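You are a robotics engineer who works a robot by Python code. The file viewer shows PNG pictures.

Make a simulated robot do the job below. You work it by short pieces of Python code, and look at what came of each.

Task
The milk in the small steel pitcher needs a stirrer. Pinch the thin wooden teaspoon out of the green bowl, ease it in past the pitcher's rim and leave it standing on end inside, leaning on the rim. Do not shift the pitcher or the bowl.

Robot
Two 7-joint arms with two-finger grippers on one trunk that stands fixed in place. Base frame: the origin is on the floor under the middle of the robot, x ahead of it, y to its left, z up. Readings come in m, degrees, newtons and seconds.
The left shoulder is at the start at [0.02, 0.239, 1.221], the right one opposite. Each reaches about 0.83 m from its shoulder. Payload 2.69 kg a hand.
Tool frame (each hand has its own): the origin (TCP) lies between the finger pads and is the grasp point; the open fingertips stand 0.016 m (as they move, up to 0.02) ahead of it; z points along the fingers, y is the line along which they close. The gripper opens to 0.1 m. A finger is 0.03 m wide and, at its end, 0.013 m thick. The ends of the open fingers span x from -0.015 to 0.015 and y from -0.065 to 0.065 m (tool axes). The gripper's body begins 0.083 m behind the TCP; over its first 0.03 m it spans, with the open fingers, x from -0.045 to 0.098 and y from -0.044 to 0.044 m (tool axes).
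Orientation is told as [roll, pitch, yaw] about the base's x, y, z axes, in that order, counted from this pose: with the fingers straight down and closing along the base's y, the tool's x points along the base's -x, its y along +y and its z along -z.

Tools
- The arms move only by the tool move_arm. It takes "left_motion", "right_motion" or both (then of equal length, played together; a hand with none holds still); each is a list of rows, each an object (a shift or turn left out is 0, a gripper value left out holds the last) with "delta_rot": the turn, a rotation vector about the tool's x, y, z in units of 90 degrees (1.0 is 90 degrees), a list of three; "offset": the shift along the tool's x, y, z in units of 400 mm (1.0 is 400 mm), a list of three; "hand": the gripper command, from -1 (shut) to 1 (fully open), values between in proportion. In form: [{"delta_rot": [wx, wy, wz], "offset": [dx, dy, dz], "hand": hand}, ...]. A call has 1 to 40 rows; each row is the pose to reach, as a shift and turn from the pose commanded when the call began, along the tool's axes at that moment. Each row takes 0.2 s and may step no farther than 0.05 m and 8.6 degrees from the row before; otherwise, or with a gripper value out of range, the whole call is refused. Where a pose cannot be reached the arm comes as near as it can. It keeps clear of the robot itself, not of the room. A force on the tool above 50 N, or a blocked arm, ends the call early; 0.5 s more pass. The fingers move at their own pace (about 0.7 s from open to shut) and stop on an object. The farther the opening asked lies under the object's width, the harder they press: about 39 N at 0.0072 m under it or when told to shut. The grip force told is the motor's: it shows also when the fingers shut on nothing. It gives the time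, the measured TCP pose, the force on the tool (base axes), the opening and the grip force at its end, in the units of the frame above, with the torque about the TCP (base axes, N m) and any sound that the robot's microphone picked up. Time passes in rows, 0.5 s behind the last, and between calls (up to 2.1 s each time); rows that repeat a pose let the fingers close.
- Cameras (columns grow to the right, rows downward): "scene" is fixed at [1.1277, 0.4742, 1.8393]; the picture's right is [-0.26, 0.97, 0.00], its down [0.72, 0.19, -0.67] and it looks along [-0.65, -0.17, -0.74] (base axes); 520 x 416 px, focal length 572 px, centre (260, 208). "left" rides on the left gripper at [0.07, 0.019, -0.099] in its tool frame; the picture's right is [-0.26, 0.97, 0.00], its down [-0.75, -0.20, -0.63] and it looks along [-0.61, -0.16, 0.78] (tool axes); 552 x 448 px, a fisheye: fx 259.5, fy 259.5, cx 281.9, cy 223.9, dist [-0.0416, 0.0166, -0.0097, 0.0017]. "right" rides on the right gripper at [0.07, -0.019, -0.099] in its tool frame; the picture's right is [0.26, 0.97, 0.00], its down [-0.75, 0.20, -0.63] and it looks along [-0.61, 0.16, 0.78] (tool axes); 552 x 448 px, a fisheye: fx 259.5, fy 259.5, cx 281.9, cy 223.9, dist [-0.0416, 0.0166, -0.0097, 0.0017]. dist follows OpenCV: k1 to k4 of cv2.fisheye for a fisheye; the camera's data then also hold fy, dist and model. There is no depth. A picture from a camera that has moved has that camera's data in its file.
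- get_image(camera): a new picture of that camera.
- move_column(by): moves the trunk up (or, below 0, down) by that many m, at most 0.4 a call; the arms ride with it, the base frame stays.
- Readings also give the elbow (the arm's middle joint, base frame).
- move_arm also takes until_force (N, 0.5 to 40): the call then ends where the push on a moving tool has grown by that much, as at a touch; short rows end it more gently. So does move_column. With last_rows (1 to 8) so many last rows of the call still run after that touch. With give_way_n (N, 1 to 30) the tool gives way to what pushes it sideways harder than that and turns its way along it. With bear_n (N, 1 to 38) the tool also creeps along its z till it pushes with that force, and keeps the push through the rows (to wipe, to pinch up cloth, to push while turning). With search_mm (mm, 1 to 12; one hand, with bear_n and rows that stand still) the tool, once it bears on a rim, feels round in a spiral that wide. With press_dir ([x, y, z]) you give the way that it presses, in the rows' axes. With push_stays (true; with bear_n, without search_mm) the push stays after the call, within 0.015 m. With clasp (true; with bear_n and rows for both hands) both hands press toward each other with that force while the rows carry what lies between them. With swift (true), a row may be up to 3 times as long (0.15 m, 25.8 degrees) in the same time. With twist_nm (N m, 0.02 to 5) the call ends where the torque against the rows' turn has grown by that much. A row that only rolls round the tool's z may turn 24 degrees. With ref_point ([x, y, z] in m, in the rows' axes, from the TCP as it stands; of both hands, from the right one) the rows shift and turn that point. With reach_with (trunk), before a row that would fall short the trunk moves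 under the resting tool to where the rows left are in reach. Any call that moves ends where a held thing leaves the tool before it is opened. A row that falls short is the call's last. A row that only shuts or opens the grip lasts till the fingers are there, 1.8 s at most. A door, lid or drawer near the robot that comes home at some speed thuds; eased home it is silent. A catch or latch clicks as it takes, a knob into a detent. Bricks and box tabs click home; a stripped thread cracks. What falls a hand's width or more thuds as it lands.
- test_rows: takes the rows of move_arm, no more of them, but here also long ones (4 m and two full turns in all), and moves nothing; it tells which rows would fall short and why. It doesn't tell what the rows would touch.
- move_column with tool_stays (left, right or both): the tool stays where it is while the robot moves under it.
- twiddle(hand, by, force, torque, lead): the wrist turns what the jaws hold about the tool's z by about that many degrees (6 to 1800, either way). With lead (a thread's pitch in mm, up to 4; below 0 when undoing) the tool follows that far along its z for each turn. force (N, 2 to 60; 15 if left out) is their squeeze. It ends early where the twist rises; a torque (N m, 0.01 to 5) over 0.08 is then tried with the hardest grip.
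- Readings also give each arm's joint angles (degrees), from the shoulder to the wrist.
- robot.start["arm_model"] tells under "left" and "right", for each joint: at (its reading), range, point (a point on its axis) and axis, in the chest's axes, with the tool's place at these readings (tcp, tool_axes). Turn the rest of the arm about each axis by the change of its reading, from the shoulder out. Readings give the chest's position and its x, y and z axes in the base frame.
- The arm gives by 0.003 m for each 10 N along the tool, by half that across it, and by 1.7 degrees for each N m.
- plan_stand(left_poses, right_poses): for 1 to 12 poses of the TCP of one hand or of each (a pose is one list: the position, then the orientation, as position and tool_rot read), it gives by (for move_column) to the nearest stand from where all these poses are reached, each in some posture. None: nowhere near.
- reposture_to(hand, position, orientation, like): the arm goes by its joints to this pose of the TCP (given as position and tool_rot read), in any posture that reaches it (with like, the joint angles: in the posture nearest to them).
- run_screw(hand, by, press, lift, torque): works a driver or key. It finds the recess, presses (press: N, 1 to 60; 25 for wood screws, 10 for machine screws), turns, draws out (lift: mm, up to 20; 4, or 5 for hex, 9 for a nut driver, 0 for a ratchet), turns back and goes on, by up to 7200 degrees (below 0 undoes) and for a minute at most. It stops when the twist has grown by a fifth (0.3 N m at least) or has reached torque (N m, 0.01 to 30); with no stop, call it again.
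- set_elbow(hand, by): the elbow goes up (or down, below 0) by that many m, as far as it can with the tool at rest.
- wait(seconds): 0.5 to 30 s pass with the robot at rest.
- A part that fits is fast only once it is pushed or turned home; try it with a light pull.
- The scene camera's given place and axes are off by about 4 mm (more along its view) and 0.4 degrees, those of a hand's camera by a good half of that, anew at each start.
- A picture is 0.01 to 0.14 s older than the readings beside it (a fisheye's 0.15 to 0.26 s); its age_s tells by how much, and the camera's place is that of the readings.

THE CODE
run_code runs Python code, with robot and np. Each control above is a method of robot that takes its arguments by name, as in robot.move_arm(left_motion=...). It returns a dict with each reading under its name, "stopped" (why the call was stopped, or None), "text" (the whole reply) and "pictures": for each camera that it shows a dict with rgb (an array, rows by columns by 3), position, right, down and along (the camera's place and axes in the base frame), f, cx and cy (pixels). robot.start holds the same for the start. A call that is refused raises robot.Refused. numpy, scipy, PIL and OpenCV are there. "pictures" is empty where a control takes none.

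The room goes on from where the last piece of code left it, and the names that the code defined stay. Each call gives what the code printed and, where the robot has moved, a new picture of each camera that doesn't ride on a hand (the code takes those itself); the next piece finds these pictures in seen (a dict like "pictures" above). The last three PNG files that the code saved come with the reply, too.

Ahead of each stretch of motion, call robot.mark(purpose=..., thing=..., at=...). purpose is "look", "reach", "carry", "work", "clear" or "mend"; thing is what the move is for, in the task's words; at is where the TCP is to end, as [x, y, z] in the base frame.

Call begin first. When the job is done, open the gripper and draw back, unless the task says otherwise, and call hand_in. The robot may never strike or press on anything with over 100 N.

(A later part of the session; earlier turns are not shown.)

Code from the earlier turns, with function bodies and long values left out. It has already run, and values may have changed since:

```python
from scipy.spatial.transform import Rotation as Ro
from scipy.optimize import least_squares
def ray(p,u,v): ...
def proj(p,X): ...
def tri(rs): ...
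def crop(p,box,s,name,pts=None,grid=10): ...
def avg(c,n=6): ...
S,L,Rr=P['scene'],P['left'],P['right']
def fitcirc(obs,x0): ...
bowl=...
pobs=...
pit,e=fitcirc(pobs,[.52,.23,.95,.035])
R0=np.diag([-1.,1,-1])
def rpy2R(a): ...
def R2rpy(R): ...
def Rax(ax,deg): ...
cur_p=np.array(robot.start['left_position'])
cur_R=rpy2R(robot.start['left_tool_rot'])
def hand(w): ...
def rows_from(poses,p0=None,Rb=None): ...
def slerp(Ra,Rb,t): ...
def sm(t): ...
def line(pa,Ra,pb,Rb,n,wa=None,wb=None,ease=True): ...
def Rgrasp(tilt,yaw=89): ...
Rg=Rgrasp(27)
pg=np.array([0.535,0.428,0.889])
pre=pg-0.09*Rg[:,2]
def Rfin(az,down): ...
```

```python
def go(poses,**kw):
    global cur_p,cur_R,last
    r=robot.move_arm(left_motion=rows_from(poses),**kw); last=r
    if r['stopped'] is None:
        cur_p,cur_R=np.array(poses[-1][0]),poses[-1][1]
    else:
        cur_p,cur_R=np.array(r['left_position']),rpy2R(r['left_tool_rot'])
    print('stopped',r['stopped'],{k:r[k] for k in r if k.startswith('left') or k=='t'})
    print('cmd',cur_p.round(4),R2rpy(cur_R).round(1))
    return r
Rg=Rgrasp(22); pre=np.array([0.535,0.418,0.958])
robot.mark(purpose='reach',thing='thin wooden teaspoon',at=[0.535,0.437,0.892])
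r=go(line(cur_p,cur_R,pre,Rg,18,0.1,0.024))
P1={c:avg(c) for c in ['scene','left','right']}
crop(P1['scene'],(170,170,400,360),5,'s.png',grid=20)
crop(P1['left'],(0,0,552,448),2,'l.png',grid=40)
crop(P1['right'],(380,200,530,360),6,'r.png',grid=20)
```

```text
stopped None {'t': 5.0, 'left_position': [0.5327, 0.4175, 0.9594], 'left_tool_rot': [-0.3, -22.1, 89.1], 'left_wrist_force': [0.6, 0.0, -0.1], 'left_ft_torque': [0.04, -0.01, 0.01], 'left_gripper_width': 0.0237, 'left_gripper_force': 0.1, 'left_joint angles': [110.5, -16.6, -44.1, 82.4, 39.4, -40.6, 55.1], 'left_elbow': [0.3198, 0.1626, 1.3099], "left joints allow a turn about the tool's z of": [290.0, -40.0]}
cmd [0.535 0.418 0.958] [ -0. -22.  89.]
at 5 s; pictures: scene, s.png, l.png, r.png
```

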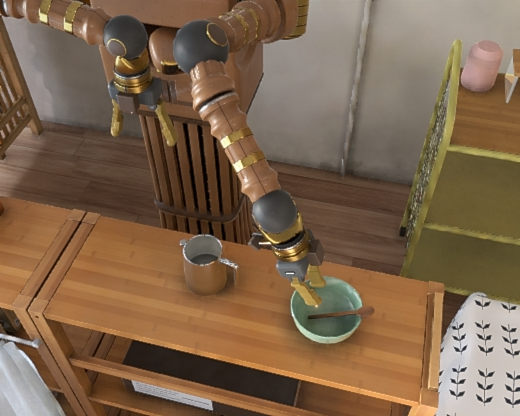

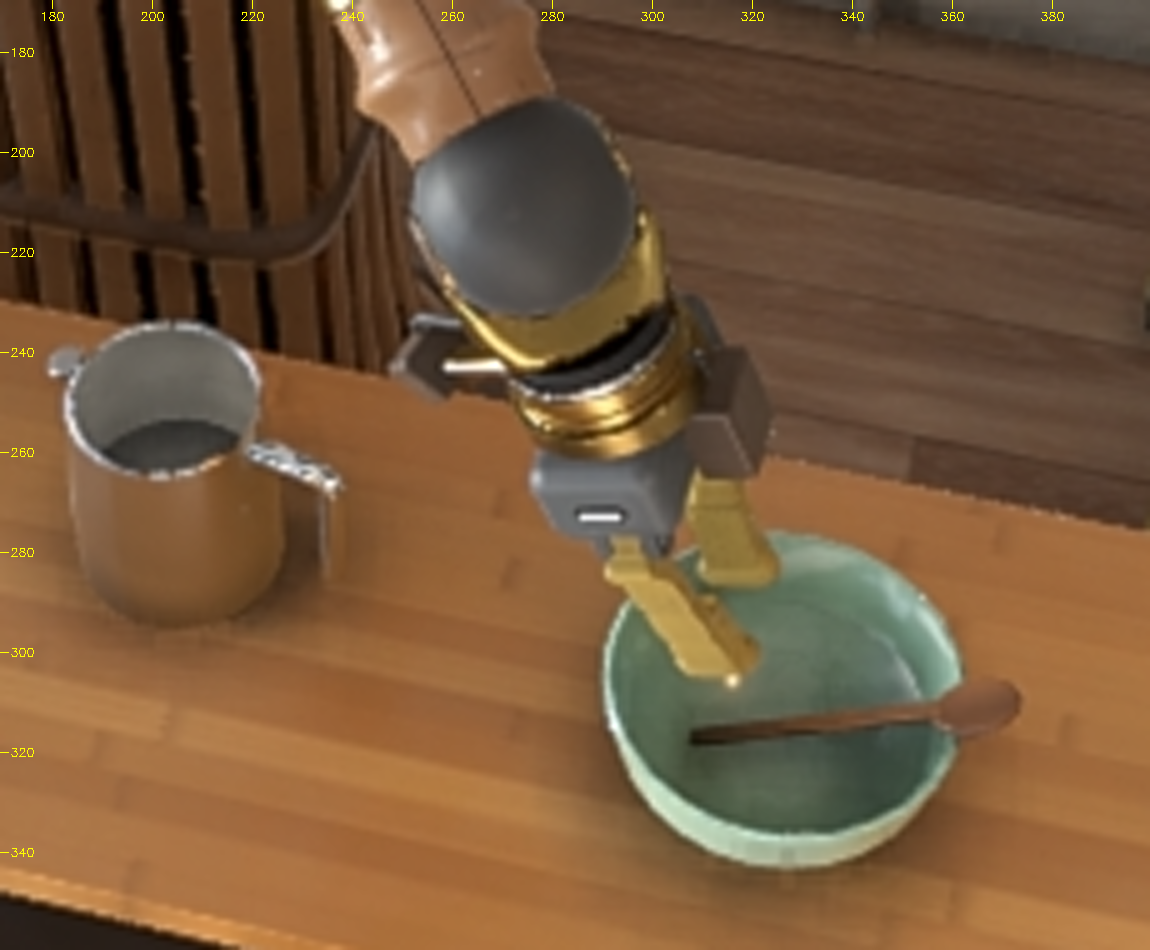

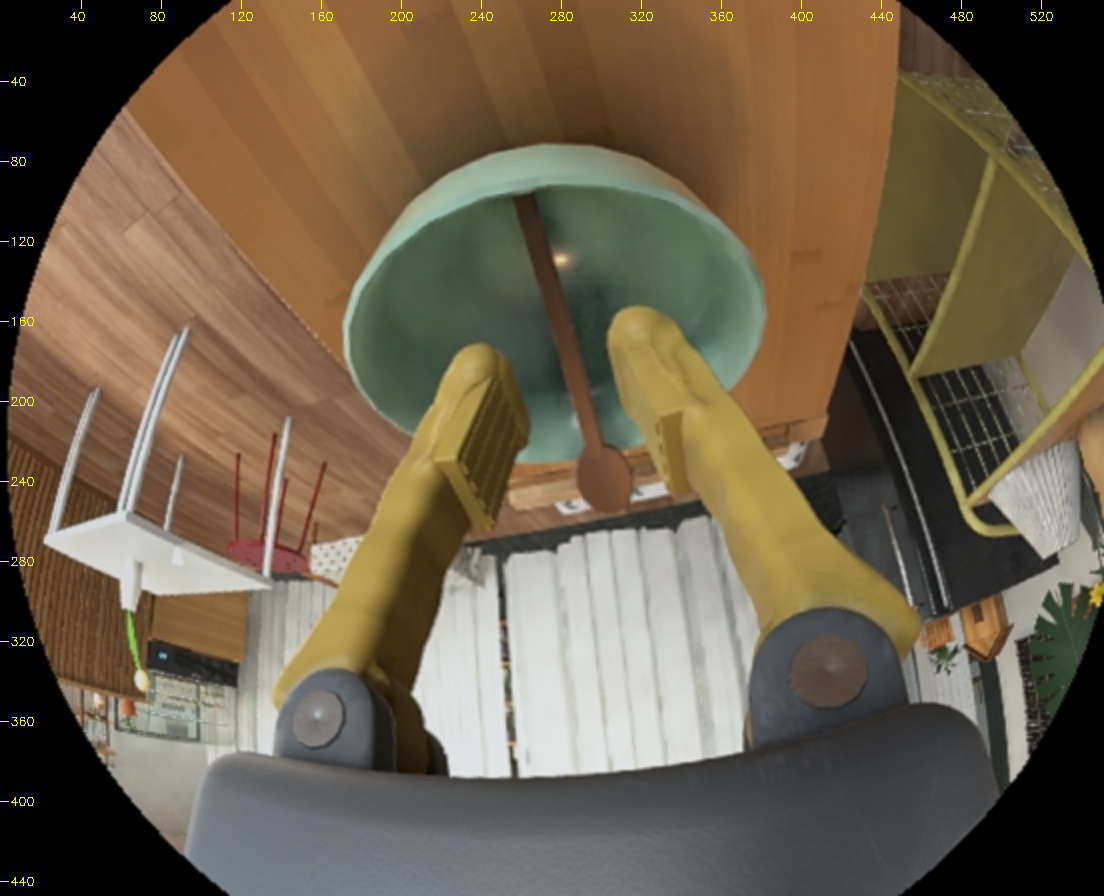

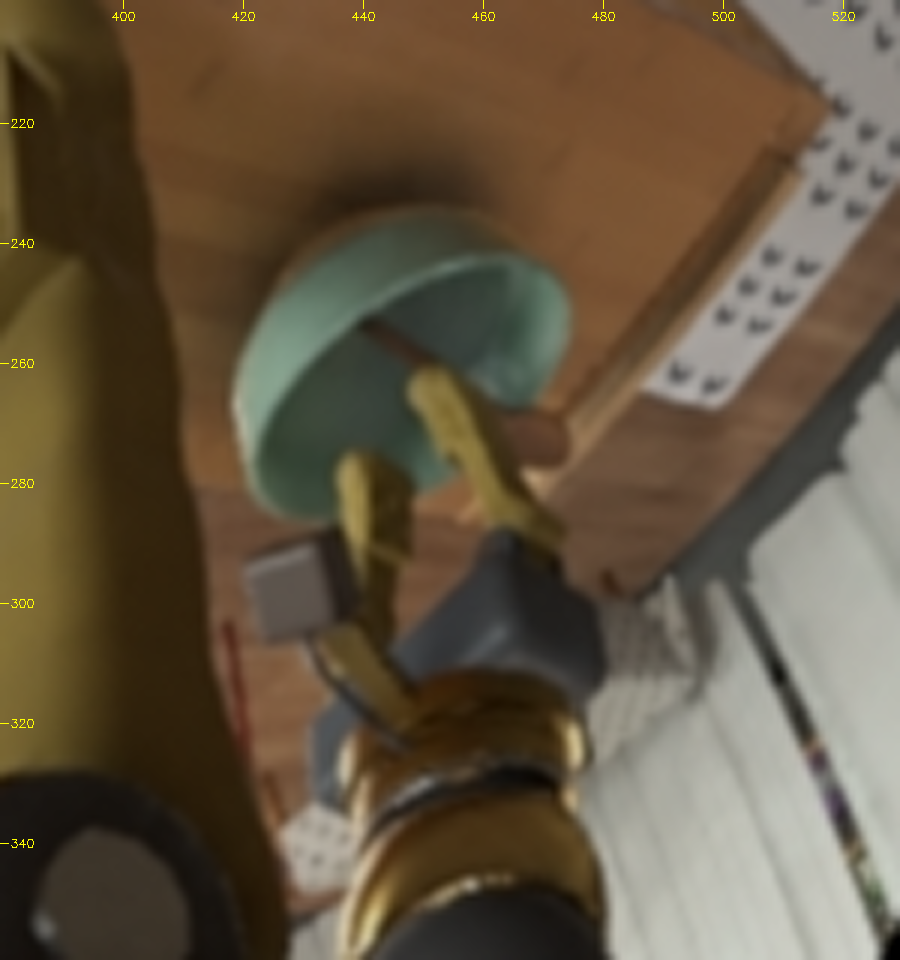

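```python
S1,L1,R1=P1['scene'],P1['left'],P1['right']
r=robot.get_image(camera='left'); print(r['text'])
crop(L1,(200,65,360,275),6,'l.png')
crop(S1,(270,255,345,330),14,'s.png')
crop(L1,(160,60,400,260),5,'r.png',grid=20)
```

```text
taken
at 5 s; pictures: l.png, s.png, r.png
```

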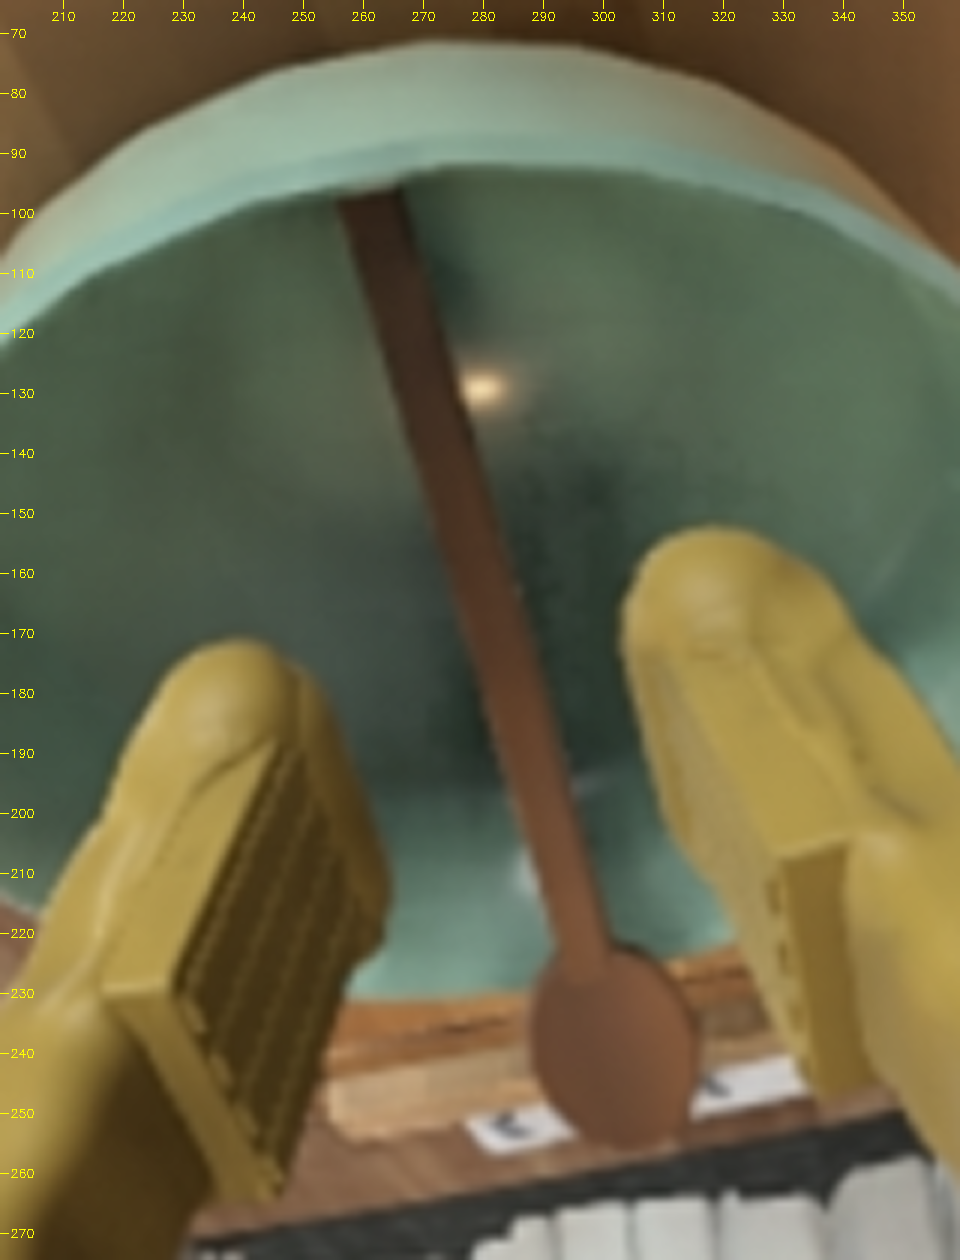

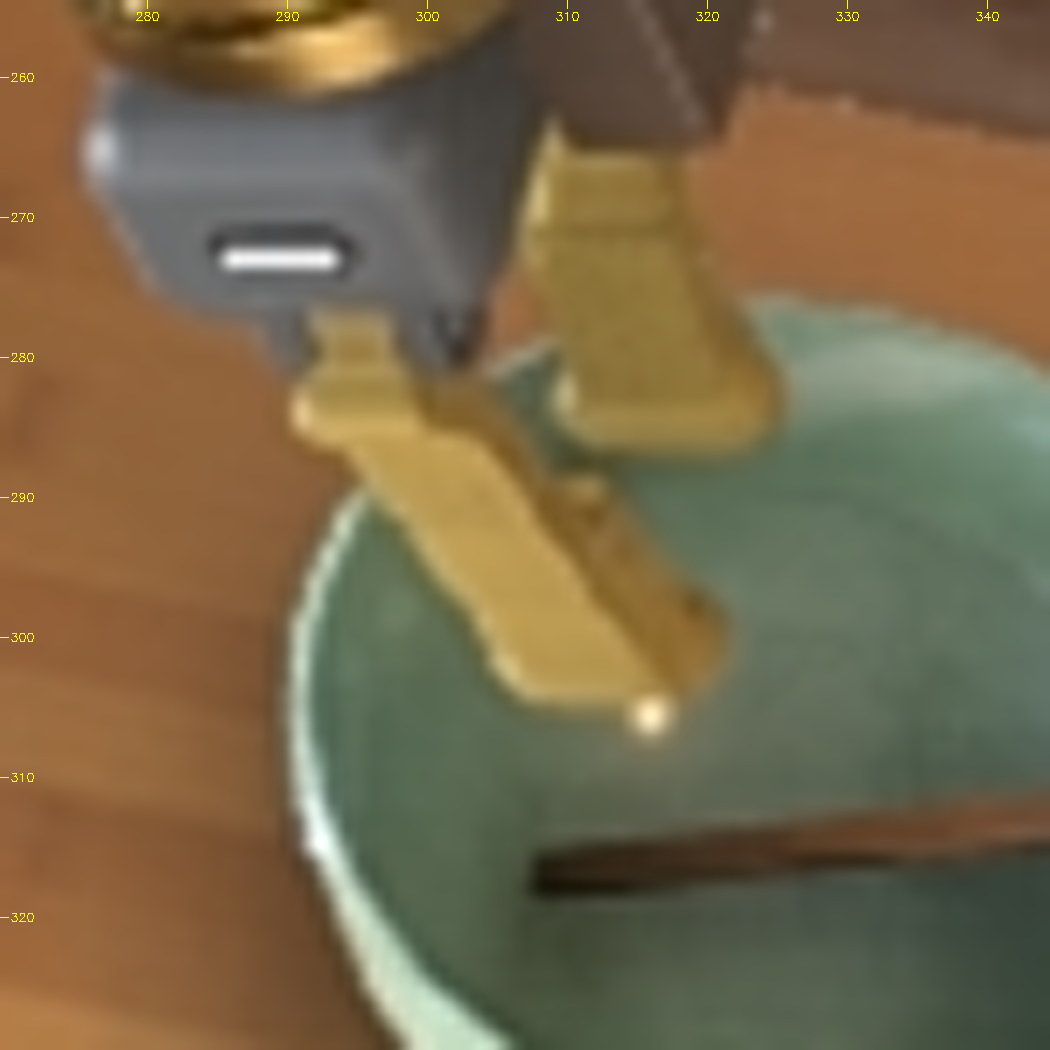

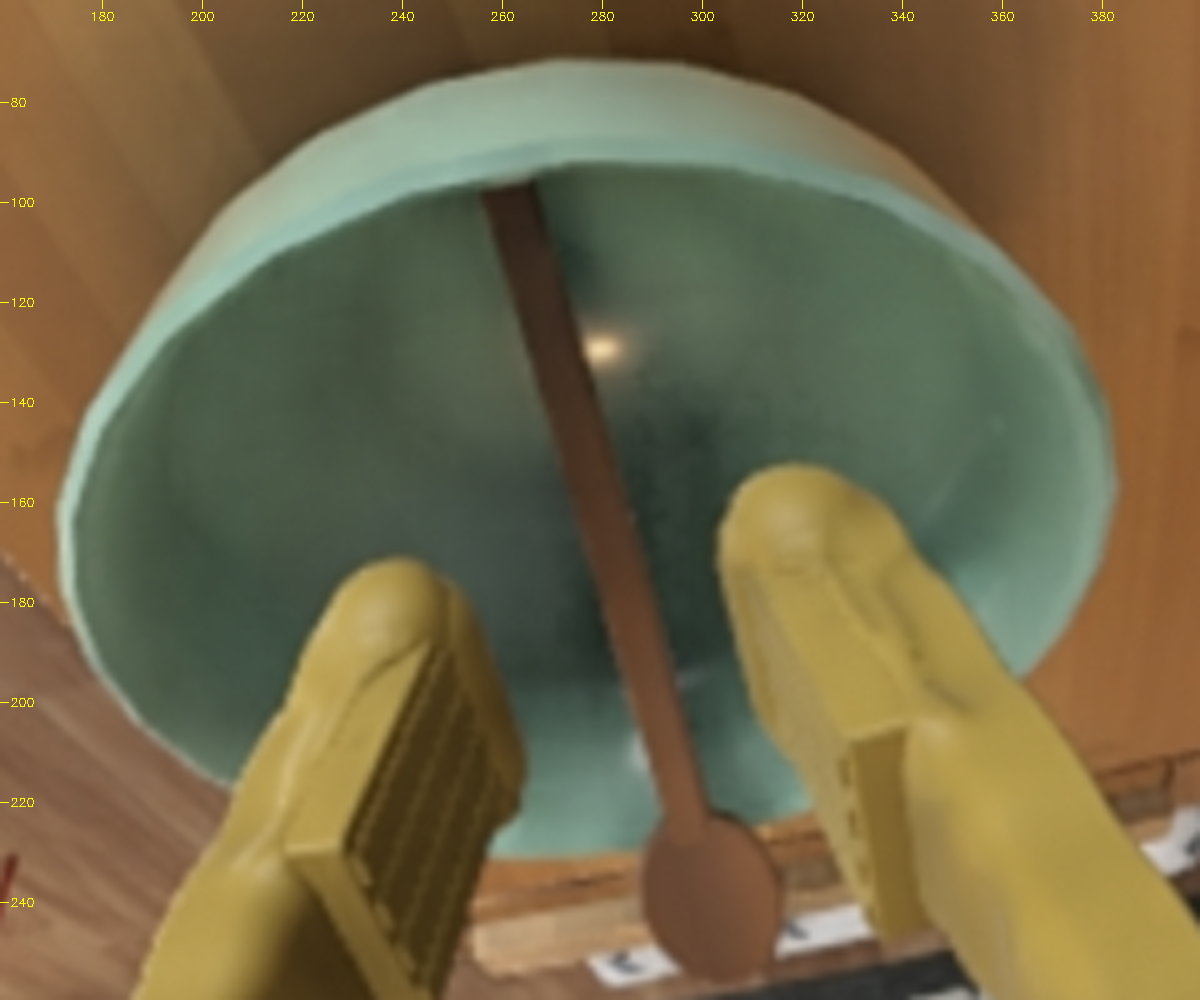

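```python
def corr(p,x):
    q=dict(p); M=np.c_[p['right'],p['down'],p['along']]
    q['position']=p['position']+M@x[:3]; M2=M@Ro.from_rotvec(x[3:]).as_matrix()
    q['right'],q['down'],q['along']=M2.T; return q
T0=(np.array(robot.start['left_position']),rpy2R(robot.start['left_tool_rot']))
T1=(np.array(last['left_position']),rpy2R(last['left_tool_rot']))
for T,p in((T0,L),(T1,L1)):
    print(T[1].T@(p['position']-T[0]),(T[1].T@np.c_[p['right'],p['down'],p['along']]).round(3).T.tolist())
Mc=T0[1].T@np.c_[L['right'],L['down'],L['along']]; pc=T0[1].T@(L['position']-T0[0])
def toolpose(p):
    R=np.c_[p['right'],p['down'],p['along']]@Mc.T; return p['position']-R@pc,R
T1=toolpose(L1); print(T1[0],R2rpy(T1[1]))
pts={'end':[('S',307.3,317),('L',312.7,223)],
'neck':[('S',356.3,311.7),('L',366.8,233.2),('R',463.5,268.7),('L1',296.7,222.5)],
'head':[('S',365,311.2),('L',376.7,234.5),('R',468.5,271.8),('L1',301.8,238.8)],
'tip':[('S',373.8,309.8),('L',386.3,236.3),('R',473.7,275),('L1',305.5,255.6)],
'c1':[('S',443.7,283.3),('L',439.8,123.8),('R',517.3,218.6)],'c2':[('S',428.3,280.3),('L',425.5,125)],
'c3':[('S',99.9,213.6),('R',182,99)],'c4':[('S',94.2,223.7),('R',179.6,119.6)],'c5':[('S',72.8,208.3),('R',142,94.8)],
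'spout':[('S',182.5,241.7),('R',334.2,231.7)],'hc':[('S',236,266),('L',225,258)],'he':[('S',236.3,285),('L',229.5,232.5)]}
bobs=[('S',[(291,302),(294,292),(300,284.8),(310,279.1),(324,276.7),(340,279.6),(354,289),(360,300),(358.5,322.5),(350,331.8),(335,336.8),(320,336),(305,329.5),(292.5,314)]),
 ('L',[(295.3,240),(298,228),(310,215.3),(330,207.7),(350,208),(366,216),(371.5,226),(367,249),(355,259.3),(340,265),(326,266),(313,264),(300,255)]),
 ('R',[(421.5,276),(430,285.8),(445,284),(458,277),(472,260),(474.3,252),(470,244),(461,241.7),(448,245.5),(435,254),(425,266.5)]),
 ('L1',[(172.5,164),(178.5,142),(193,124.5),(214,109),(240,96.7),(280,89.7),(310,91.3),(335,98.5),(360,112.5),(374,130),(381,156),(376,178),(366,191),(275,230.5),(200,213),(186,202),(176,184)])]
pobs2=[(n,uv) for n,(p,uv) in zip(['S','L','R'],pobs)]
# symmetric finger features: (view, -y pixel, +y pixel, key, xsign)
sym=[('L1',(159.5,359),(414,335.5),'pin',1),('L1',(246,187.5),(310,173),'f1',1),('L1',(227,229.5),(330,208.5),'b1',1),('L1',(245,264),(335,247),'b1',-1),
('L',(180,207),(387,158),'f0',1),('L',(177,240.5),(392,193),'b0',1),('L',(198.5,271),(389.5,234),'b0',-1)]
sk={'pin':[.015,.03,-.08],'f1':[.012,.014,.012],'b1':[.012,.02,-.02],'f0':[.012,.05,.01],'b0':[.012,.045,-.02]}
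raw={'S':S,'L':L,'R':Rr,'L1':L1}
x0=np.r_[np.zeros(18),np.concatenate([tri([ray(raw[n],u,v) for n,u,v in o])[0] for o in pts.values()]),bowl,pit,np.concatenate(list(sk.values()))]
def unpack(x):
    C={'S':corr(S,x[:6]),'L':corr(L,x[6:12]),'L1':corr(L1,x[6:12]),'R':corr(Rr,x[12:18])}
    i=18;X={}
    for k in pts: X[k]=x[i:i+3];i+=3
    b=x[i:i+4];p=x[i+4:i+8];i+=8;F={}
    for k in sk: F[k]=x[i:i+3];i+=3
    return C,X,b,p,F
def res(x):
    C,X,b,p,F=unpack(x)
    r=list(x[:6]/np.array([.003,.003,.006,.005,.005,.005]))+list(x[6:12]/np.array([.002,.002,.003,.003,.003,.003]))+list(x[12:18]/np.array([.002,.002,.003,.003,.003,.003]))
    for k,o in pts.items():
        for n,u,v in o: r+=list((proj(C[n],X[k])[0]-[u,v])/0.6)
    for c,obs in((b,bobs),(p,pobs2)):
        for n,uv in obs:
            for u,v in uv:
                o,d=ray(C[n],u,v); t=(c[2]-o[2])/d[2]; Y=o+t*d
                r.append((np.hypot(Y[0]-c[0],Y[1]-c[1])-c[3])/0.0012)
    for n,a,bb,k,s in sym:
        T=T0 if n=='L' else T1
        for uv,sy in((a,-1),(bb,1)):
            r+=list((proj(C[n],T[0]+T[1]@(F[k]*[s,sy,1]))[0]-uv)/1.0)
    # fingertips in the scene picture
    for T,q,uv in((T1,[0,.0185,.013],(317,283)),(T1,[0,-.0185,.013],(313.3,300.7)),(T0,[0,-.057,.009],(312.5,130.5)),(T0,[0,.057,.009],(374.3,140.5))):
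        r+=list((proj(C['S'],T[0]+T[1]@np.array(q))[0]-uv)/1.3)
    # handle centre line in L1
    for uv in((261.6,97),(276.5,150),(290.6,200)):
        a,bb=proj(C['L1'],[X['end'],X['neck']]);t=(bb-a)/np.linalg.norm(bb-a); e=np.array(uv)-a
        r.append((t[0]*e[1]-t[1]*e[0])/0.6)
    return np.array(r)
sol=least_squares(res,x0,x_scale=0.003,loss='soft_l1'); C,X,bowl,pit,F=unpack(sol.x); cx=sol.x[:18]
print(np.sqrt(np.mean(sol.fun**2)),(cx*1000).round(1)); print(sol.fun[-39:].round(1))
for k in X: print(k,X[k].round(4))
print(bowl.round(4),pit.round(4),{k:v.round(4) for k,v in F.items()})
d=(X['neck']-X['end']);print(np.linalg.norm(d),np.linalg.norm(X['tip']-X['end']));d/=np.linalg.norm(d);print(d,np.degrees(np.arcsin(d[2])),np.degrees(np.arctan2(d[1],d[0])))
print('end in L1',proj(C['L1'],X['end']))
for s,w in((0.005,11),(0.05,10.6),(0.1,8.8)): print(s,w/259.5*np.linalg.norm(X['end']+s*d-C['L1']['position']))
print('head w',28/259.5*np.linalg.norm(X['head']-C['L1']['position']))
```

```text
[ 0.07043016  0.01977683 -0.09997125] [[-0.258, 0.966, -0.004], [-0.75, -0.203, -0.629], [-0.608, -0.16, 0.778]]
[ 0.0684331   0.01760724 -0.09868326] [[-0.256, 0.967, -0.005], [-0.75, -0.202, -0.63], [-0.61, -0.158, 0.777]]
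[0.53471191 0.41996329 0.95914432] [ -0.30556271 -22.19729467  89.2254831 ]
0.5908676789527105 [-0.2  1.6 -3.1 -2.9  2.1  4.2 -2.1  0.3  5.4 -6.7  4.1  0.2 -0.4  0.1
 -0.3  2.2  0.4  0.2]
[-0.1  1.3 -0.2 -0.8  0.1  0.2 -0.  -0.2 -0.   0.5 -1.  -0.3 -0.   0.
  0.7 -0.1 -0.1 -0.6  0.1  0.5 -0.5 -0.9 -1.3  0.8 -0.3 -0.1  0.8  0.1
  0.6  1.2  0.3 -0.   0.4  0.4 -0.6  0.7 -0.1 -0.  -0.1]
end [0.5396 0.4151 0.8646]
neck [0.5404 0.5042 0.9211]
head [0.5402 0.5195 0.929 ]
tip [0.5405 0.534  0.9389]
c1 [0.3904 0.6703 0.8621]
c2 [0.3892 0.6402 0.8612]
c3 [ 0.3875 -0.0995  0.856 ]
c4 [ 0.4196 -0.0986  0.8573]
c5 [ 0.3876 -0.1679  0.8551]
spout [0.4894 0.1479 0.955 ]
hc [0.5124 0.265  0.9446]
he [0.5118 0.2629 0.8786]
[0.5401 0.4482 0.9199 0.0669] [0.4976 0.192  0.956  0.0372] {'pin': array([ 0.0125,  0.0326, -0.0749]), 'f1': array([0.0092, 0.0157, 0.0105]), 'b1': array([ 0.0102,  0.0199, -0.0205]), 'f0': array([0.0092, 0.0534, 0.0096]), 'b0': array([ 0.0104,  0.0441, -0.0198])}
0.10549528117761818 0.14023954144268336
[0.00754496 0.84490345 0.53486561] 32.33479816490943 89.48836433795874
end in L1 [[260.23835403  92.37171454]]
0.005 0.00783468450841541
0.05 0.00776880452586644
0.1 0.007044762176898861
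head w 0.023757276360843814
at 5 s; pictures: none, as the robot has not moved
```

```python
pc=np.array([.07,.019,-.099]); T0n=toolpose(L); T1n=toolpose(L1); Lraw,L1raw=dict(L),dict(L1)
def shift(p,T,y):
    Q=Ro.from_rotvec(y[3:]).as_matrix(); q=dict(p)
    q['position']=T[0]+y[:3]+Q@(p['position']-T[0])
    for k in('right','down','along'): q[k]=Q@p[k]
    return q,(T[0]+y[:3],Q@T[1])
def res2(z):
    global L,L1,T0,T1
    L,T0=shift(Lraw,T0n,z[:6]); L1,T1=shift(L1raw,T1n,z[6:12])
    r=res(z[12:]); C,X,b,p,F=unpack(z[12:])
    e=[(X[k][2]-X['c1'][2])/0.0005 for k in('c2','c3','c4','c5')]+[(X['spout'][2]-p[2])/0.003]
    e+=list((T1[0]-np.array([0.5327,0.4175,0.9594]))/0.001)+list((T1[0]-pre)/0.0015)+list((T0[0]-np.array(robot.start['left_position']))/0.001)
    return np.r_[r,z[:12]/np.tile([.001]*3+[.002]*3,2),e]
sol2=least_squares(res2,np.r_[np.zeros(12),sol.x],x_scale=0.003,loss='soft_l1'); res2(sol2.x)
C,X,bowl,pit,F=unpack(sol2.x[12:]); cx=sol2.x[12:30]
print(np.sqrt(np.mean(sol2.fun**2)),(sol2.x[:30]*1000).round(1))
for k in X: print(k,X[k].round(4))
print(bowl.round(4),pit.round(4),{k:v.round(4) for k,v in F.items()})
print('T1',T1[0],R2rpy(T1[1]))
d=(X['neck']-X['end']);d/=np.linalg.norm(d);print(d,np.degrees(np.arcsin(d[2])),np.degrees(np.arctan2(d[1],d[0])),np.linalg.norm(X['tip']-X['end']))
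print('end-T1',X['end']-T1[0],'tool',T1[1].T@(X['end']-T1[0]),T1[1].T@d)
# overlay the finger tip model: capsule r=.0065, centre z=.0135
ov=[]
for sy in(-1,1):
  for xx in(-.0085,.0085):
    for a in np.linspace(0,2*np.pi,40):
        c=T1[0]+T1[1]@np.array([xx,sy*.021,.0135]); v=c-C['L1']['position'];v/=np.linalg.norm(v);e1=np.cross(v,[0,0,1]);e1/=np.linalg.norm(e1);e2=np.cross(v,e1)
        ov.append(c+.0065*(np.cos(a)*e1+np.sin(a)*e2))
ov+=[X['end']+s*d for s in np.arange(0,.141,.01)]
crop(C['L1'],(200,65,360,275),5,'l.png',np.array(ov))
circ=lambda c,r,z:[[c[0]+r*np.cos(a),c[1]+r*np.sin(a),z] for a in np.linspace(0,2*np.pi,70)]
zt=X['c1'][2]-0.001
crop(C['S'],(170,225,385,355),6,'s.png',np.array(circ(pit,pit[3],pit[2])+circ(pit,.044,zt)+circ(pit,.041,zt+.036)+circ(bowl,bowl[3],bowl[2])+circ(bowl,.034,zt+.004)))
```

```text
0.5378053779233919 [ 0.4 -0.3 -0.1 -0.5 -1.   0.  -0.7 -1.  -0.7 -0.4 -0.   0.5 -0.7  1.4
 -0.9 -2.3  2.7  8.9 -1.1  0.9  5.5 -2.3 -0.4 -0.8 -0.2 -0.1  0.4  3.1
 -0.1 -1.4]
end [0.5385 0.4139 0.8641]
neck [0.5395 0.503  0.9201]
head [0.5393 0.5183 0.928 ]
tip [0.5396 0.5329 0.9378]
c1 [0.3902 0.6696 0.86  ]
c2 [0.3891 0.6393 0.86  ]
c3 [ 0.3866 -0.0981  0.86  ]
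c4 [ 0.4185 -0.0976  0.8601]
c5 [ 0.3867 -0.1654  0.86  ]
spout [0.488  0.1473 0.9559]
hc [0.5112 0.2645 0.9449]
he [0.5105 0.2621 0.8789]
[0.5391 0.447  0.9192 0.0667] [0.4961 0.1916 0.9565 0.0373] {'pin': array([ 0.0118,  0.0324, -0.0741]), 'f1': array([0.0097, 0.0154, 0.0095]), 'b1': array([ 0.01  ,  0.0197, -0.0204]), 'f0': array([0.0098, 0.0523, 0.0083]), 'b0': array([ 0.0103,  0.0437, -0.0197])}
T1 [0.53322747 0.4182026  0.95918774] [ -0.30772072 -22.17708619  89.25692647]
[0.00880148 0.84688201 0.53170799] 32.120929623781294 89.4045572131846 0.13996859943226614
end-T1 [ 0.00531767 -0.00432908 -0.09505496] tool [ 0.03982239 -0.00491632  0.08644034] [-0.98500052  0.00123598 -0.17264741]
at 5 s; pictures: l.png, s.png
```

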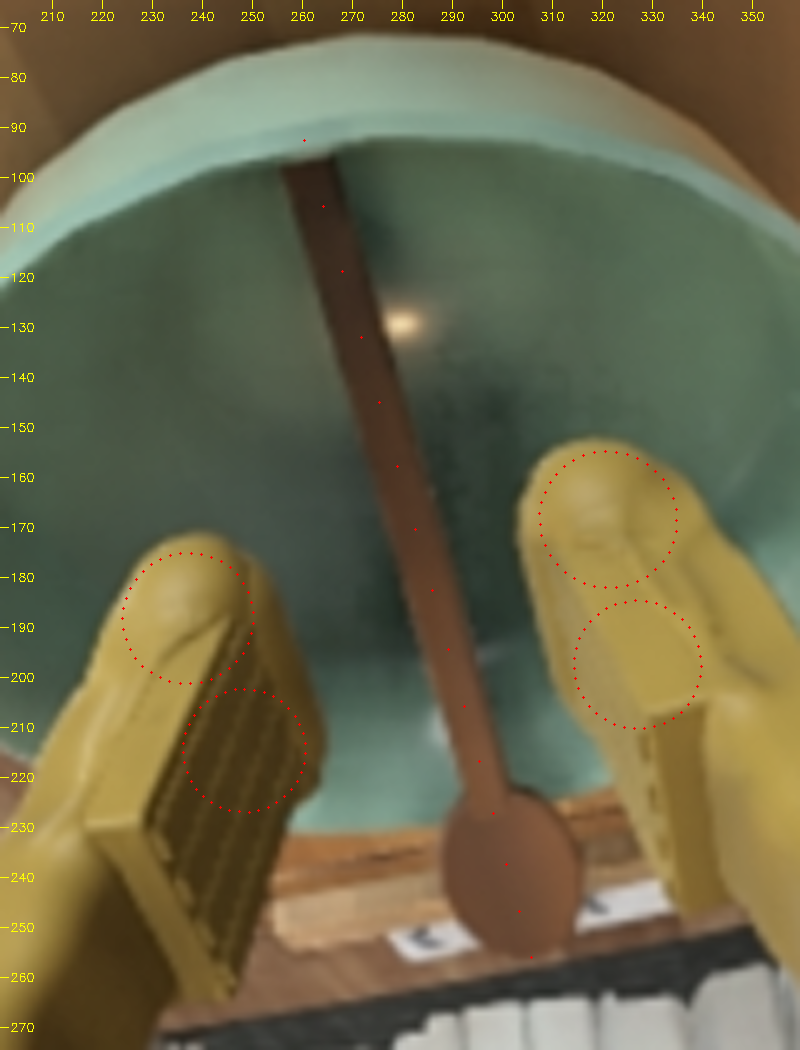

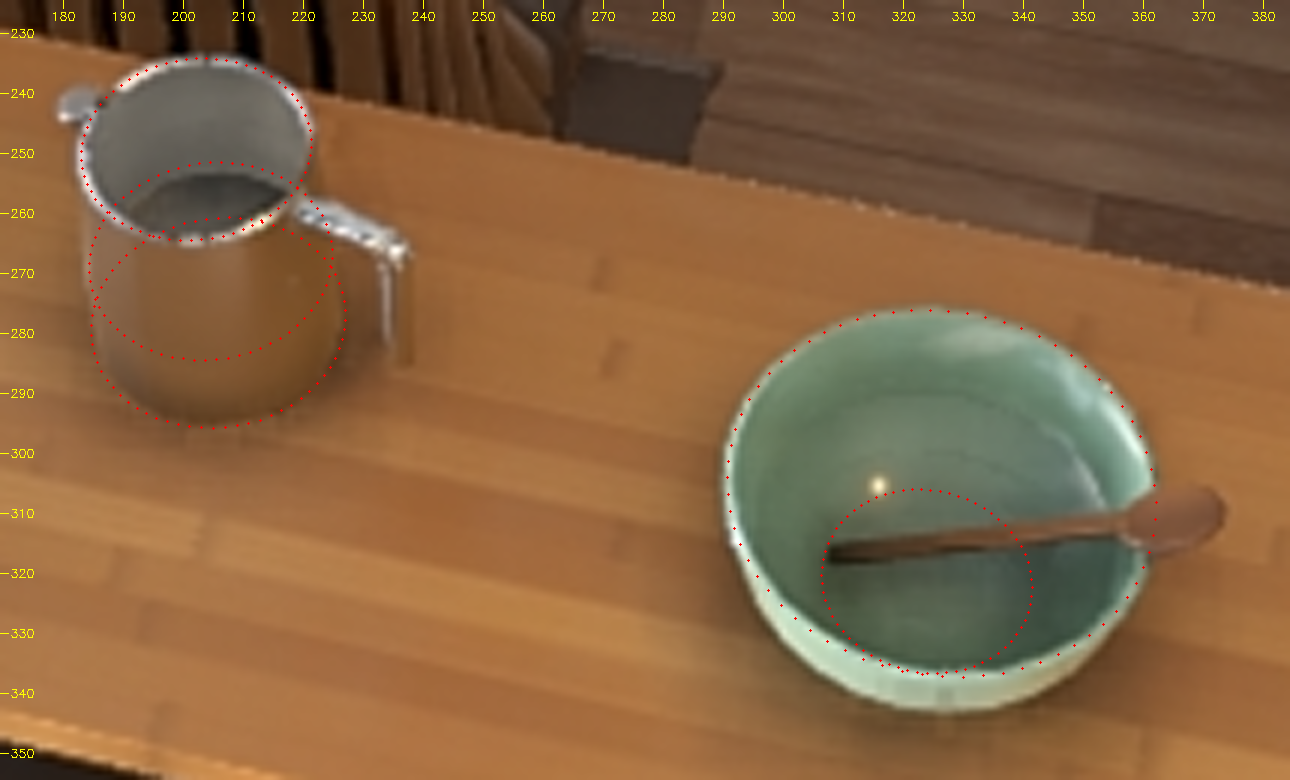

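```python
def totool(p,T,uv,ax,val):
    o,dd=ray(p,*uv); o=T[1].T@(o-T[0]); dd=T[1].T@dd
    return o+dd*(val-o[ax])/dd[ax]
edge=np.array([totool(C['L1'],T1,uv,0,0.01) for uv in[(362,195),(385,222),(410,256),(430,280),(459,310)]]);print(edge.round(4))
cur_p,cur_R=T1[0].copy(),T1[1].copy()
Rg=Rgrasp(25,89.4); gp=X['end']+0.023*d; pg=gp-0.0105*Rg[:,2]; print(pg)
rim=np.array([[bowl[0]+(bowl[3]-.0015)*np.cos(a),bowl[1]+(bowl[3]-.0015)*np.sin(a),bowl[2]] for a in np.linspace(0,6.283,400)])
rt=(rim-pg)@Rg
E=np.concatenate([np.linspace(edge[i],edge[i+1],10) for i in range(4)])
cl=min(np.linalg.norm(rt-e,axis=1).min() for e in E); print('rim clearance',cl)
if cl>0.005:
    robot.mark(purpose='reach',thing='thin wooden teaspoon',at=pg.tolist())
    r=go(line(cur_p,cur_R,pg-0.012*Rg[:,2],Rg,7,0.024,0.018))
    P2={c:avg(c) for c in ['scene','left','right']}
    L2=corr(P2['left'],cx[6:12]);S2=corr(P2['scene'],cx[:6]);R2=corr(P2['right'],cx[12:18])
    sp=np.array([X['end']+s*d for s in np.arange(0,.141,.01)])
    print(toolpose(P2['left'])[0])
    crop(S2,(200,200,400,360),5,'s.png',sp,grid=20)
    crop(L2,(120,90,450,350),4,'l.png',sp,grid=20)
    crop(R2,(380,200,530,360),6,'r.png',grid=20)
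```

```text
[[ 0.01    0.0331 -0.0165]
 [ 0.01    0.0366 -0.0337]
 [ 0.01    0.0394 -0.0499]
 [ 0.01    0.042  -0.0596]
 [ 0.01    0.0463 -0.0708]]
[0.5387011  0.42891456 0.88587829]
rim clearance 0.005754216726616832
stopped None {'t': 6.8, 'left_position': [0.5379, 0.422, 0.8969], 'left_tool_rot': [0.4, -25.0, 89.1], 'left_wrist_force': [0.0, -0.1, -0.7], 'left_ft_torque': [-0.03, -0.01, 0.0], 'left_gripper_width': 0.0172, 'left_gripper_force': 0.1, 'left_joint angles': [100.8, -15.8, -45.0, 76.3, 38.7, -36.7, 60.8], 'left_elbow': [0.3314, 0.1693, 1.2606], "left joints allow a turn about the tool's z of": [290.0, -50.0]}
cmd [0.5386 0.4238 0.8968] [  0.  -25.   89.4]
[0.53793275 0.42344012 0.89749182]
at 7 s; pictures: scene, s.png, l.png, r.png
```

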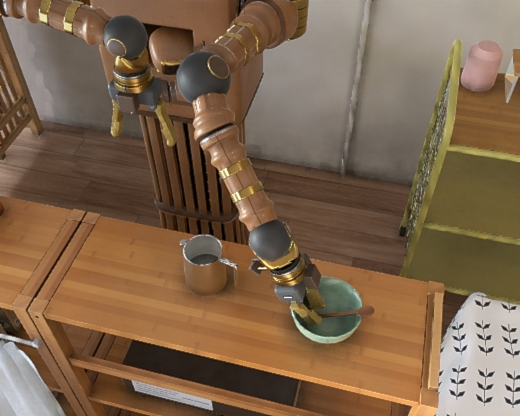

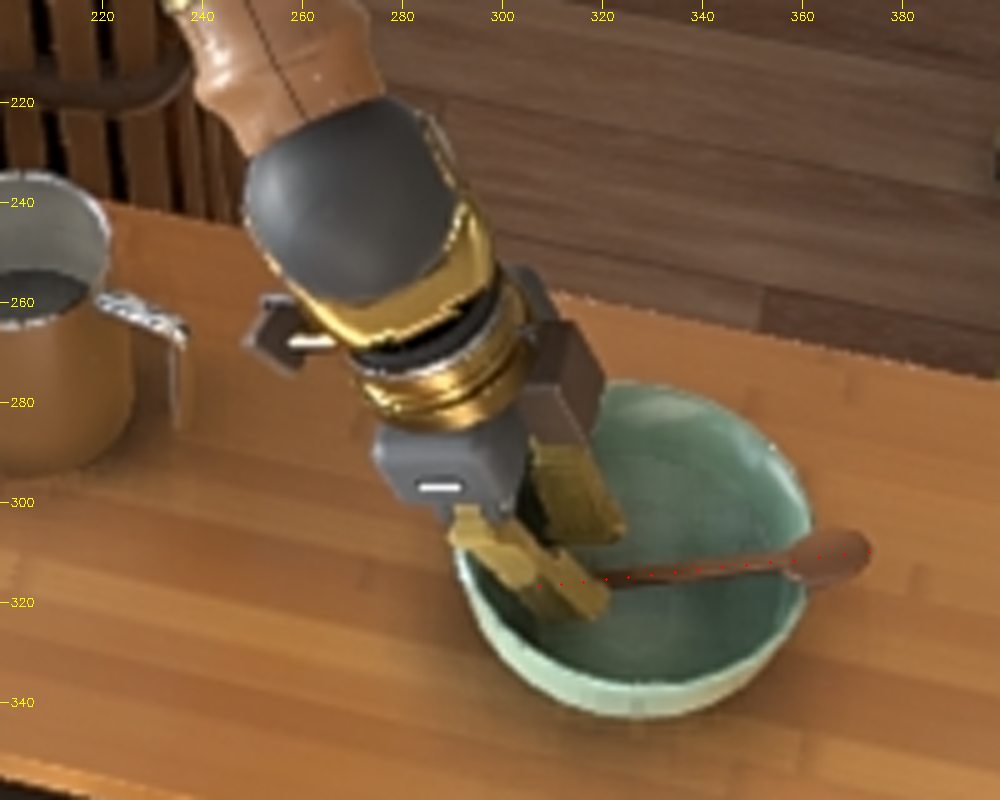

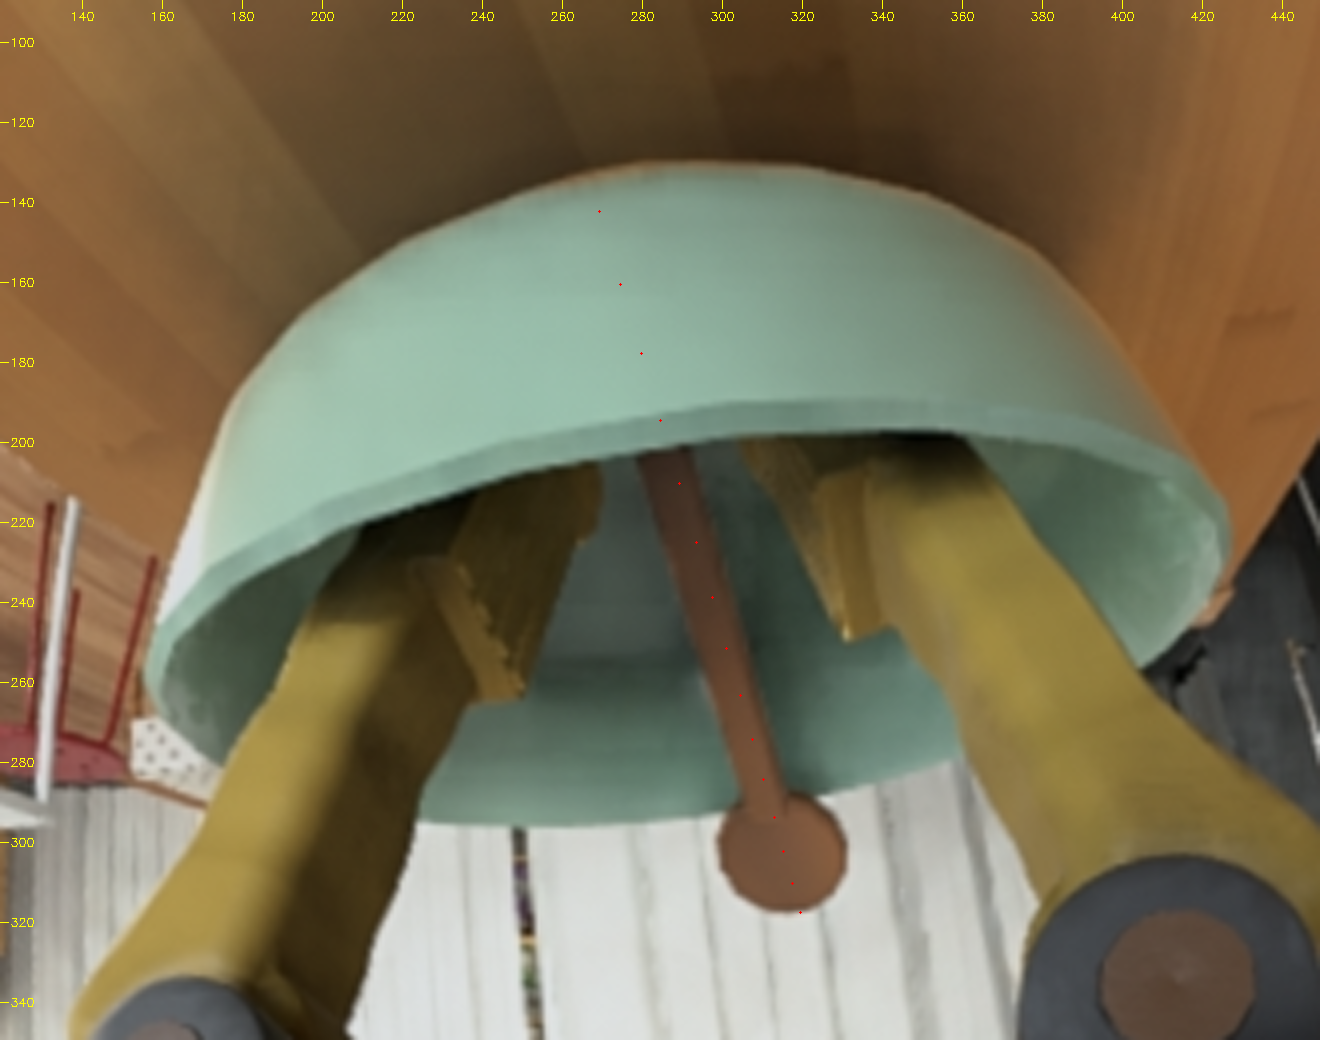

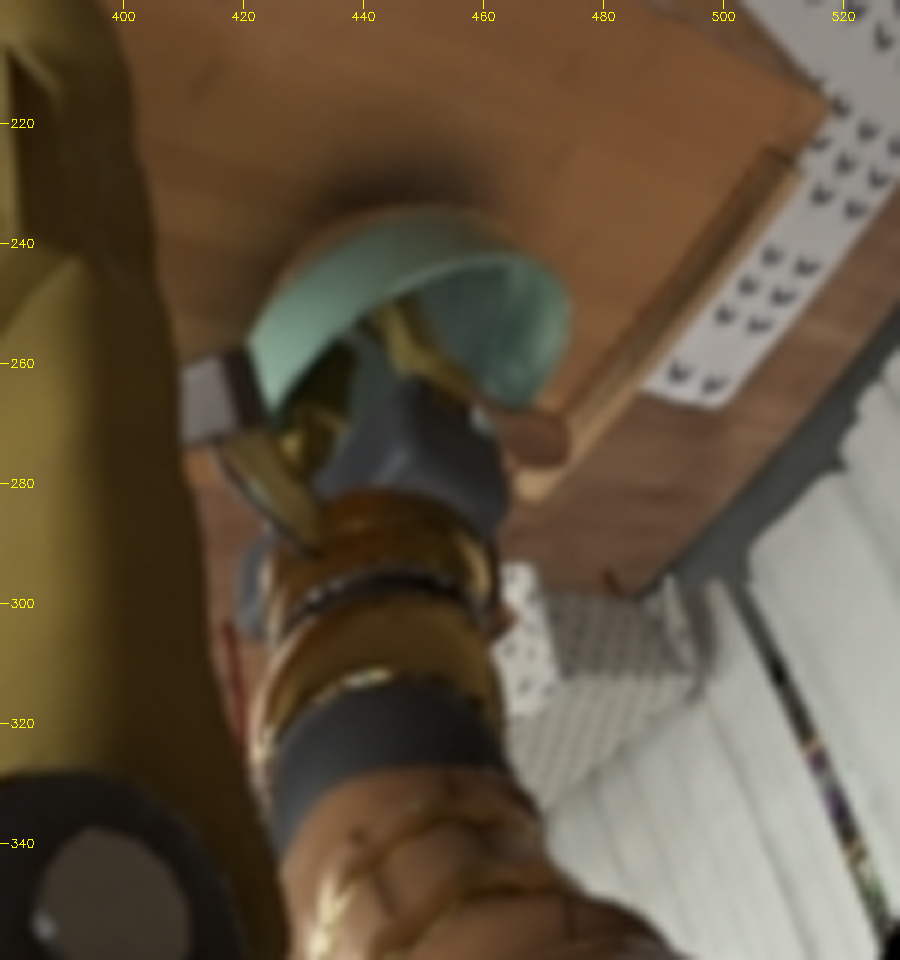

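```python
T2=toolpose(P2['left']); print(T2[0],R2rpy(T2[1]))
for uv,s in(((285.7,203),.035),((297.3,240),.061),((310.6,290),.106)):
    q=T2[1].T@(X['end']+s*d-T2[0]); print(q.round(4),totool(L2,T2,uv,2,q[2]).round(4))
print(totool(L2,T2,(250.5,263.5),0,-0.01),totool(L2,T2,(331,249.5),0,-0.01))
print(totool(L2,T2,(234,230),0,0.01),totool(L2,T2,(324,210),0,0.01))
crop(L2,(120,90,450,350),4,'l.png',np.array(circ(bowl,bowl[3],bowl[2])),grid=20)
```

```text
[0.53793275 0.42344012 0.89749182] [ 8.27436691e-02 -2.49216359e+01  8.91981547e+01]
[-0.012  -0.0007  0.0218] [-0.0121 -0.0015  0.0218]
[-0.0378 -0.0006  0.0186] [-0.0376 -0.0009  0.0186]
[-0.0824 -0.0004  0.0129] [-0.0819 -0.0014  0.0129]
[-0.01       -0.01715311 -0.02067165] [-0.01        0.01748806 -0.02132488]
[ 0.01       -0.01665619 -0.02128851] [ 0.01        0.01776517 -0.02075094]
at 7 s; pictures: l.png
```

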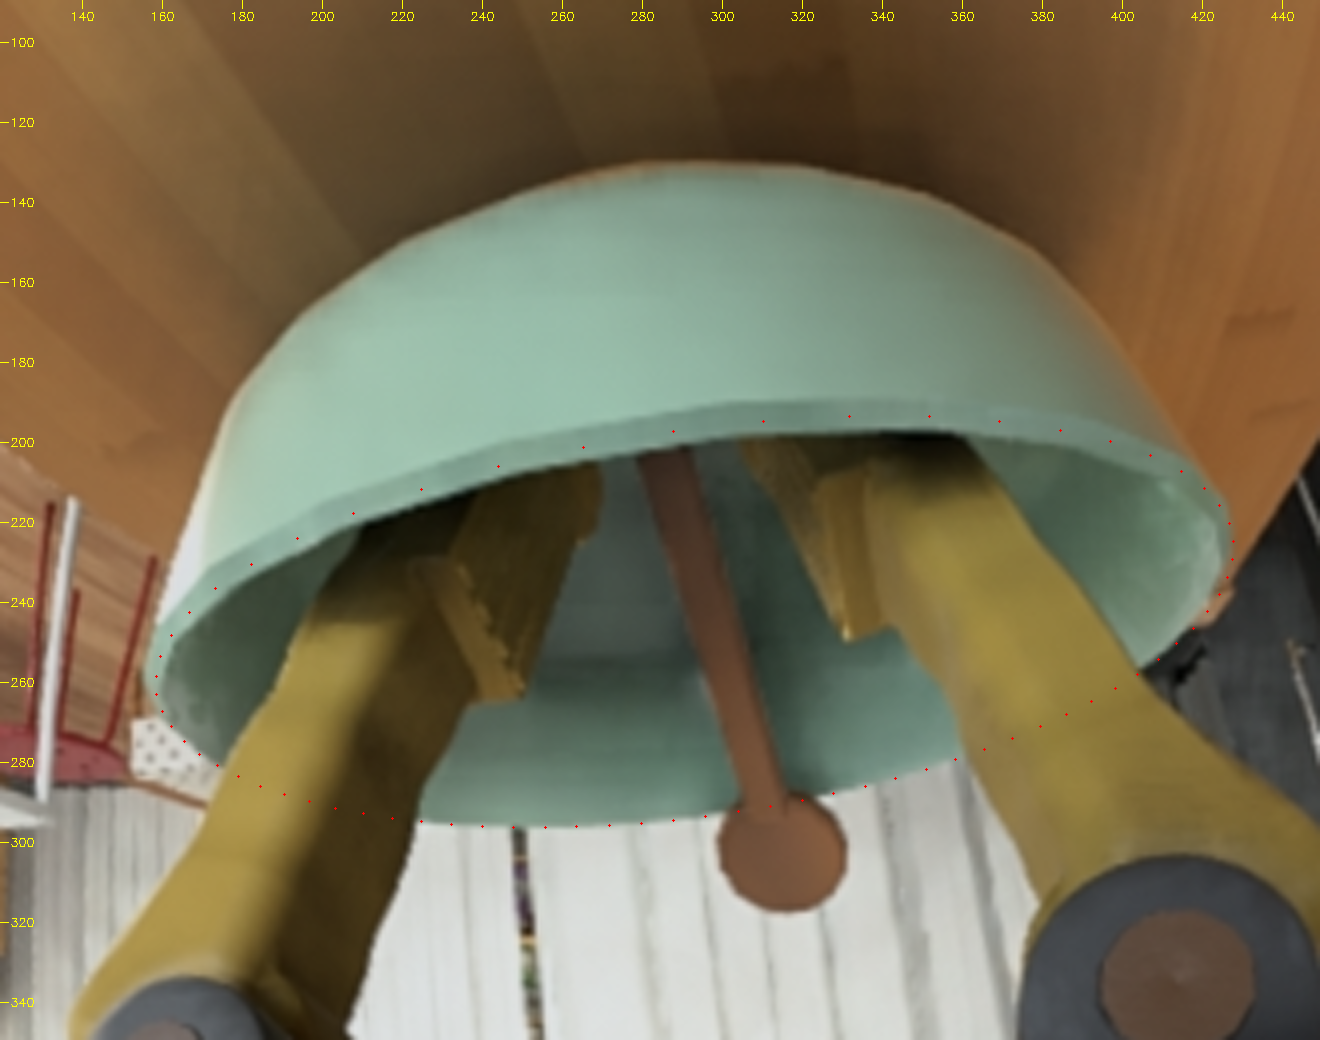

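```python
pg2=cur_p+cur_R@np.array([0,-0.0014,0.0128])
robot.mark(purpose='reach',thing='thin wooden teaspoon',at=pg2.tolist())
r=go(line(cur_p,cur_R,pg2,cur_R,4),until_force=2.5)
if r['stopped'] is None and np.linalg.norm(r['left_wrist_force'])<2.5 and np.linalg.norm(np.array(r['left_position'])-pg2)<0.004:
    r=go([(cur_p,cur_R,0.0)])
print(r['text'])
def look():
    Q={c:avg(c) for c in ['scene','left','right']}
    return corr(Q['scene'],cx[:6]),corr(Q['left'],cx[6:12]),corr(Q['right'],cx[12:18]),toolpose(Q['left'])
S3,L3,R3,T3=look(); print(T3[0])
crop(S3,(260,240,400,360),7,'s.png',sp,grid=20)
crop(L3,(120,90,450,350),4,'l.png',np.r_[sp,circ(bowl,bowl[3],bowl[2])],grid=20)
```

```text
stopped None {'t': 8.1, 'left_position': [0.5401, 0.4281, 0.8843], 'left_tool_rot': [0.3, -25.0, 89.2], 'left_wrist_force': [-0.8, 0.6, 0.5], 'left_ft_torque': [-0.02, -0.02, -0.02], 'left_gripper_width': 0.0172, 'left_gripper_force': 0.1, 'left_joint angles': [98.9, -14.5, -45.2, 74.1, 38.5, -36.5, 61.4], 'left_elbow': [0.3371, 0.1777, 1.2511], "left joints allow a turn about the tool's z of": [290.0, -100.0]}
cmd [0.5401 0.4292 0.8852] [  0.  -25.   89.4]
stopped None {'t': 9.1, 'left_position': [0.54, 0.4279, 0.8843], 'left_tool_rot': [0.6, -25.2, 89.0], 'left_wrist_force': [0.6, -0.7, -1.3], 'left_mean force': [-0.01, -0.28, 0.23], 'left_ft_torque': [-0.03, 0.01, 0.02], 'left_gripper_width': 0.008, 'left_gripper_force': 38.9, 'left_joint angles': [98.8, -14.6, -45.3, 73.9, 38.3, -36.7, 61.6], 'left_elbow': [0.3363, 0.1773, 1.2464], "left joints allow a turn about the tool's z of": [290.0, -100.0]}
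cmd [0.5401 0.4292 0.8852] [  0.  -25.   89.4]
t: 9.1
left_position: [0.54, 0.4279, 0.8843]
left_tool_rot: [0.6, -25.2, 89.0]
left_wrist_force: [0.6, -0.7, -1.3]
left_mean force: [-0.01, -0.28, 0.23]
left_ft_torque: [-0.03, 0.01, 0.02]
left_gripper_width: 0.008
left_gripper_force: 38.9
left_joint angles: [98.8, -14.6, -45.3, 73.9, 38.3, -36.7, 61.6]
left_elbow: [0.3363, 0.1773, 1.2464]
right_position: [0.362, 0.039, 1.1129]
right_tool_rot: [-0.1, 0.0, 0.0]
right_wrist_force: [-1.4, 0.5, -0.3]
right_mean force: [-0.18, 0.15, -0.33]
right_ft_torque: [0.0, -0.03, -0.01]
right_gripper_width: 0.1
right_gripper_force: 0.1
right_joint angles: [120.2, 7.4, 77.4, 101.9, 117.4, 77.1, -92.0]
right_elbow: [0.3031, -0.251, 1.3774]
left joints allow a turn about the tool's z of: [290.0, -100.0]
trunk travel left (down, up): [-0.447, 0.243]
chest position: [0.0226, -0.0003, 1.22]
chest axes: [[0.9998, 0.0, -0.0174], [0.0, 1.0, 0.0], [0.0174, 0.0, 0.9998]]
[0.54034168 0.42906451 0.8841356 ]
at 9 s; pictures: scene, s.png, l.png
```

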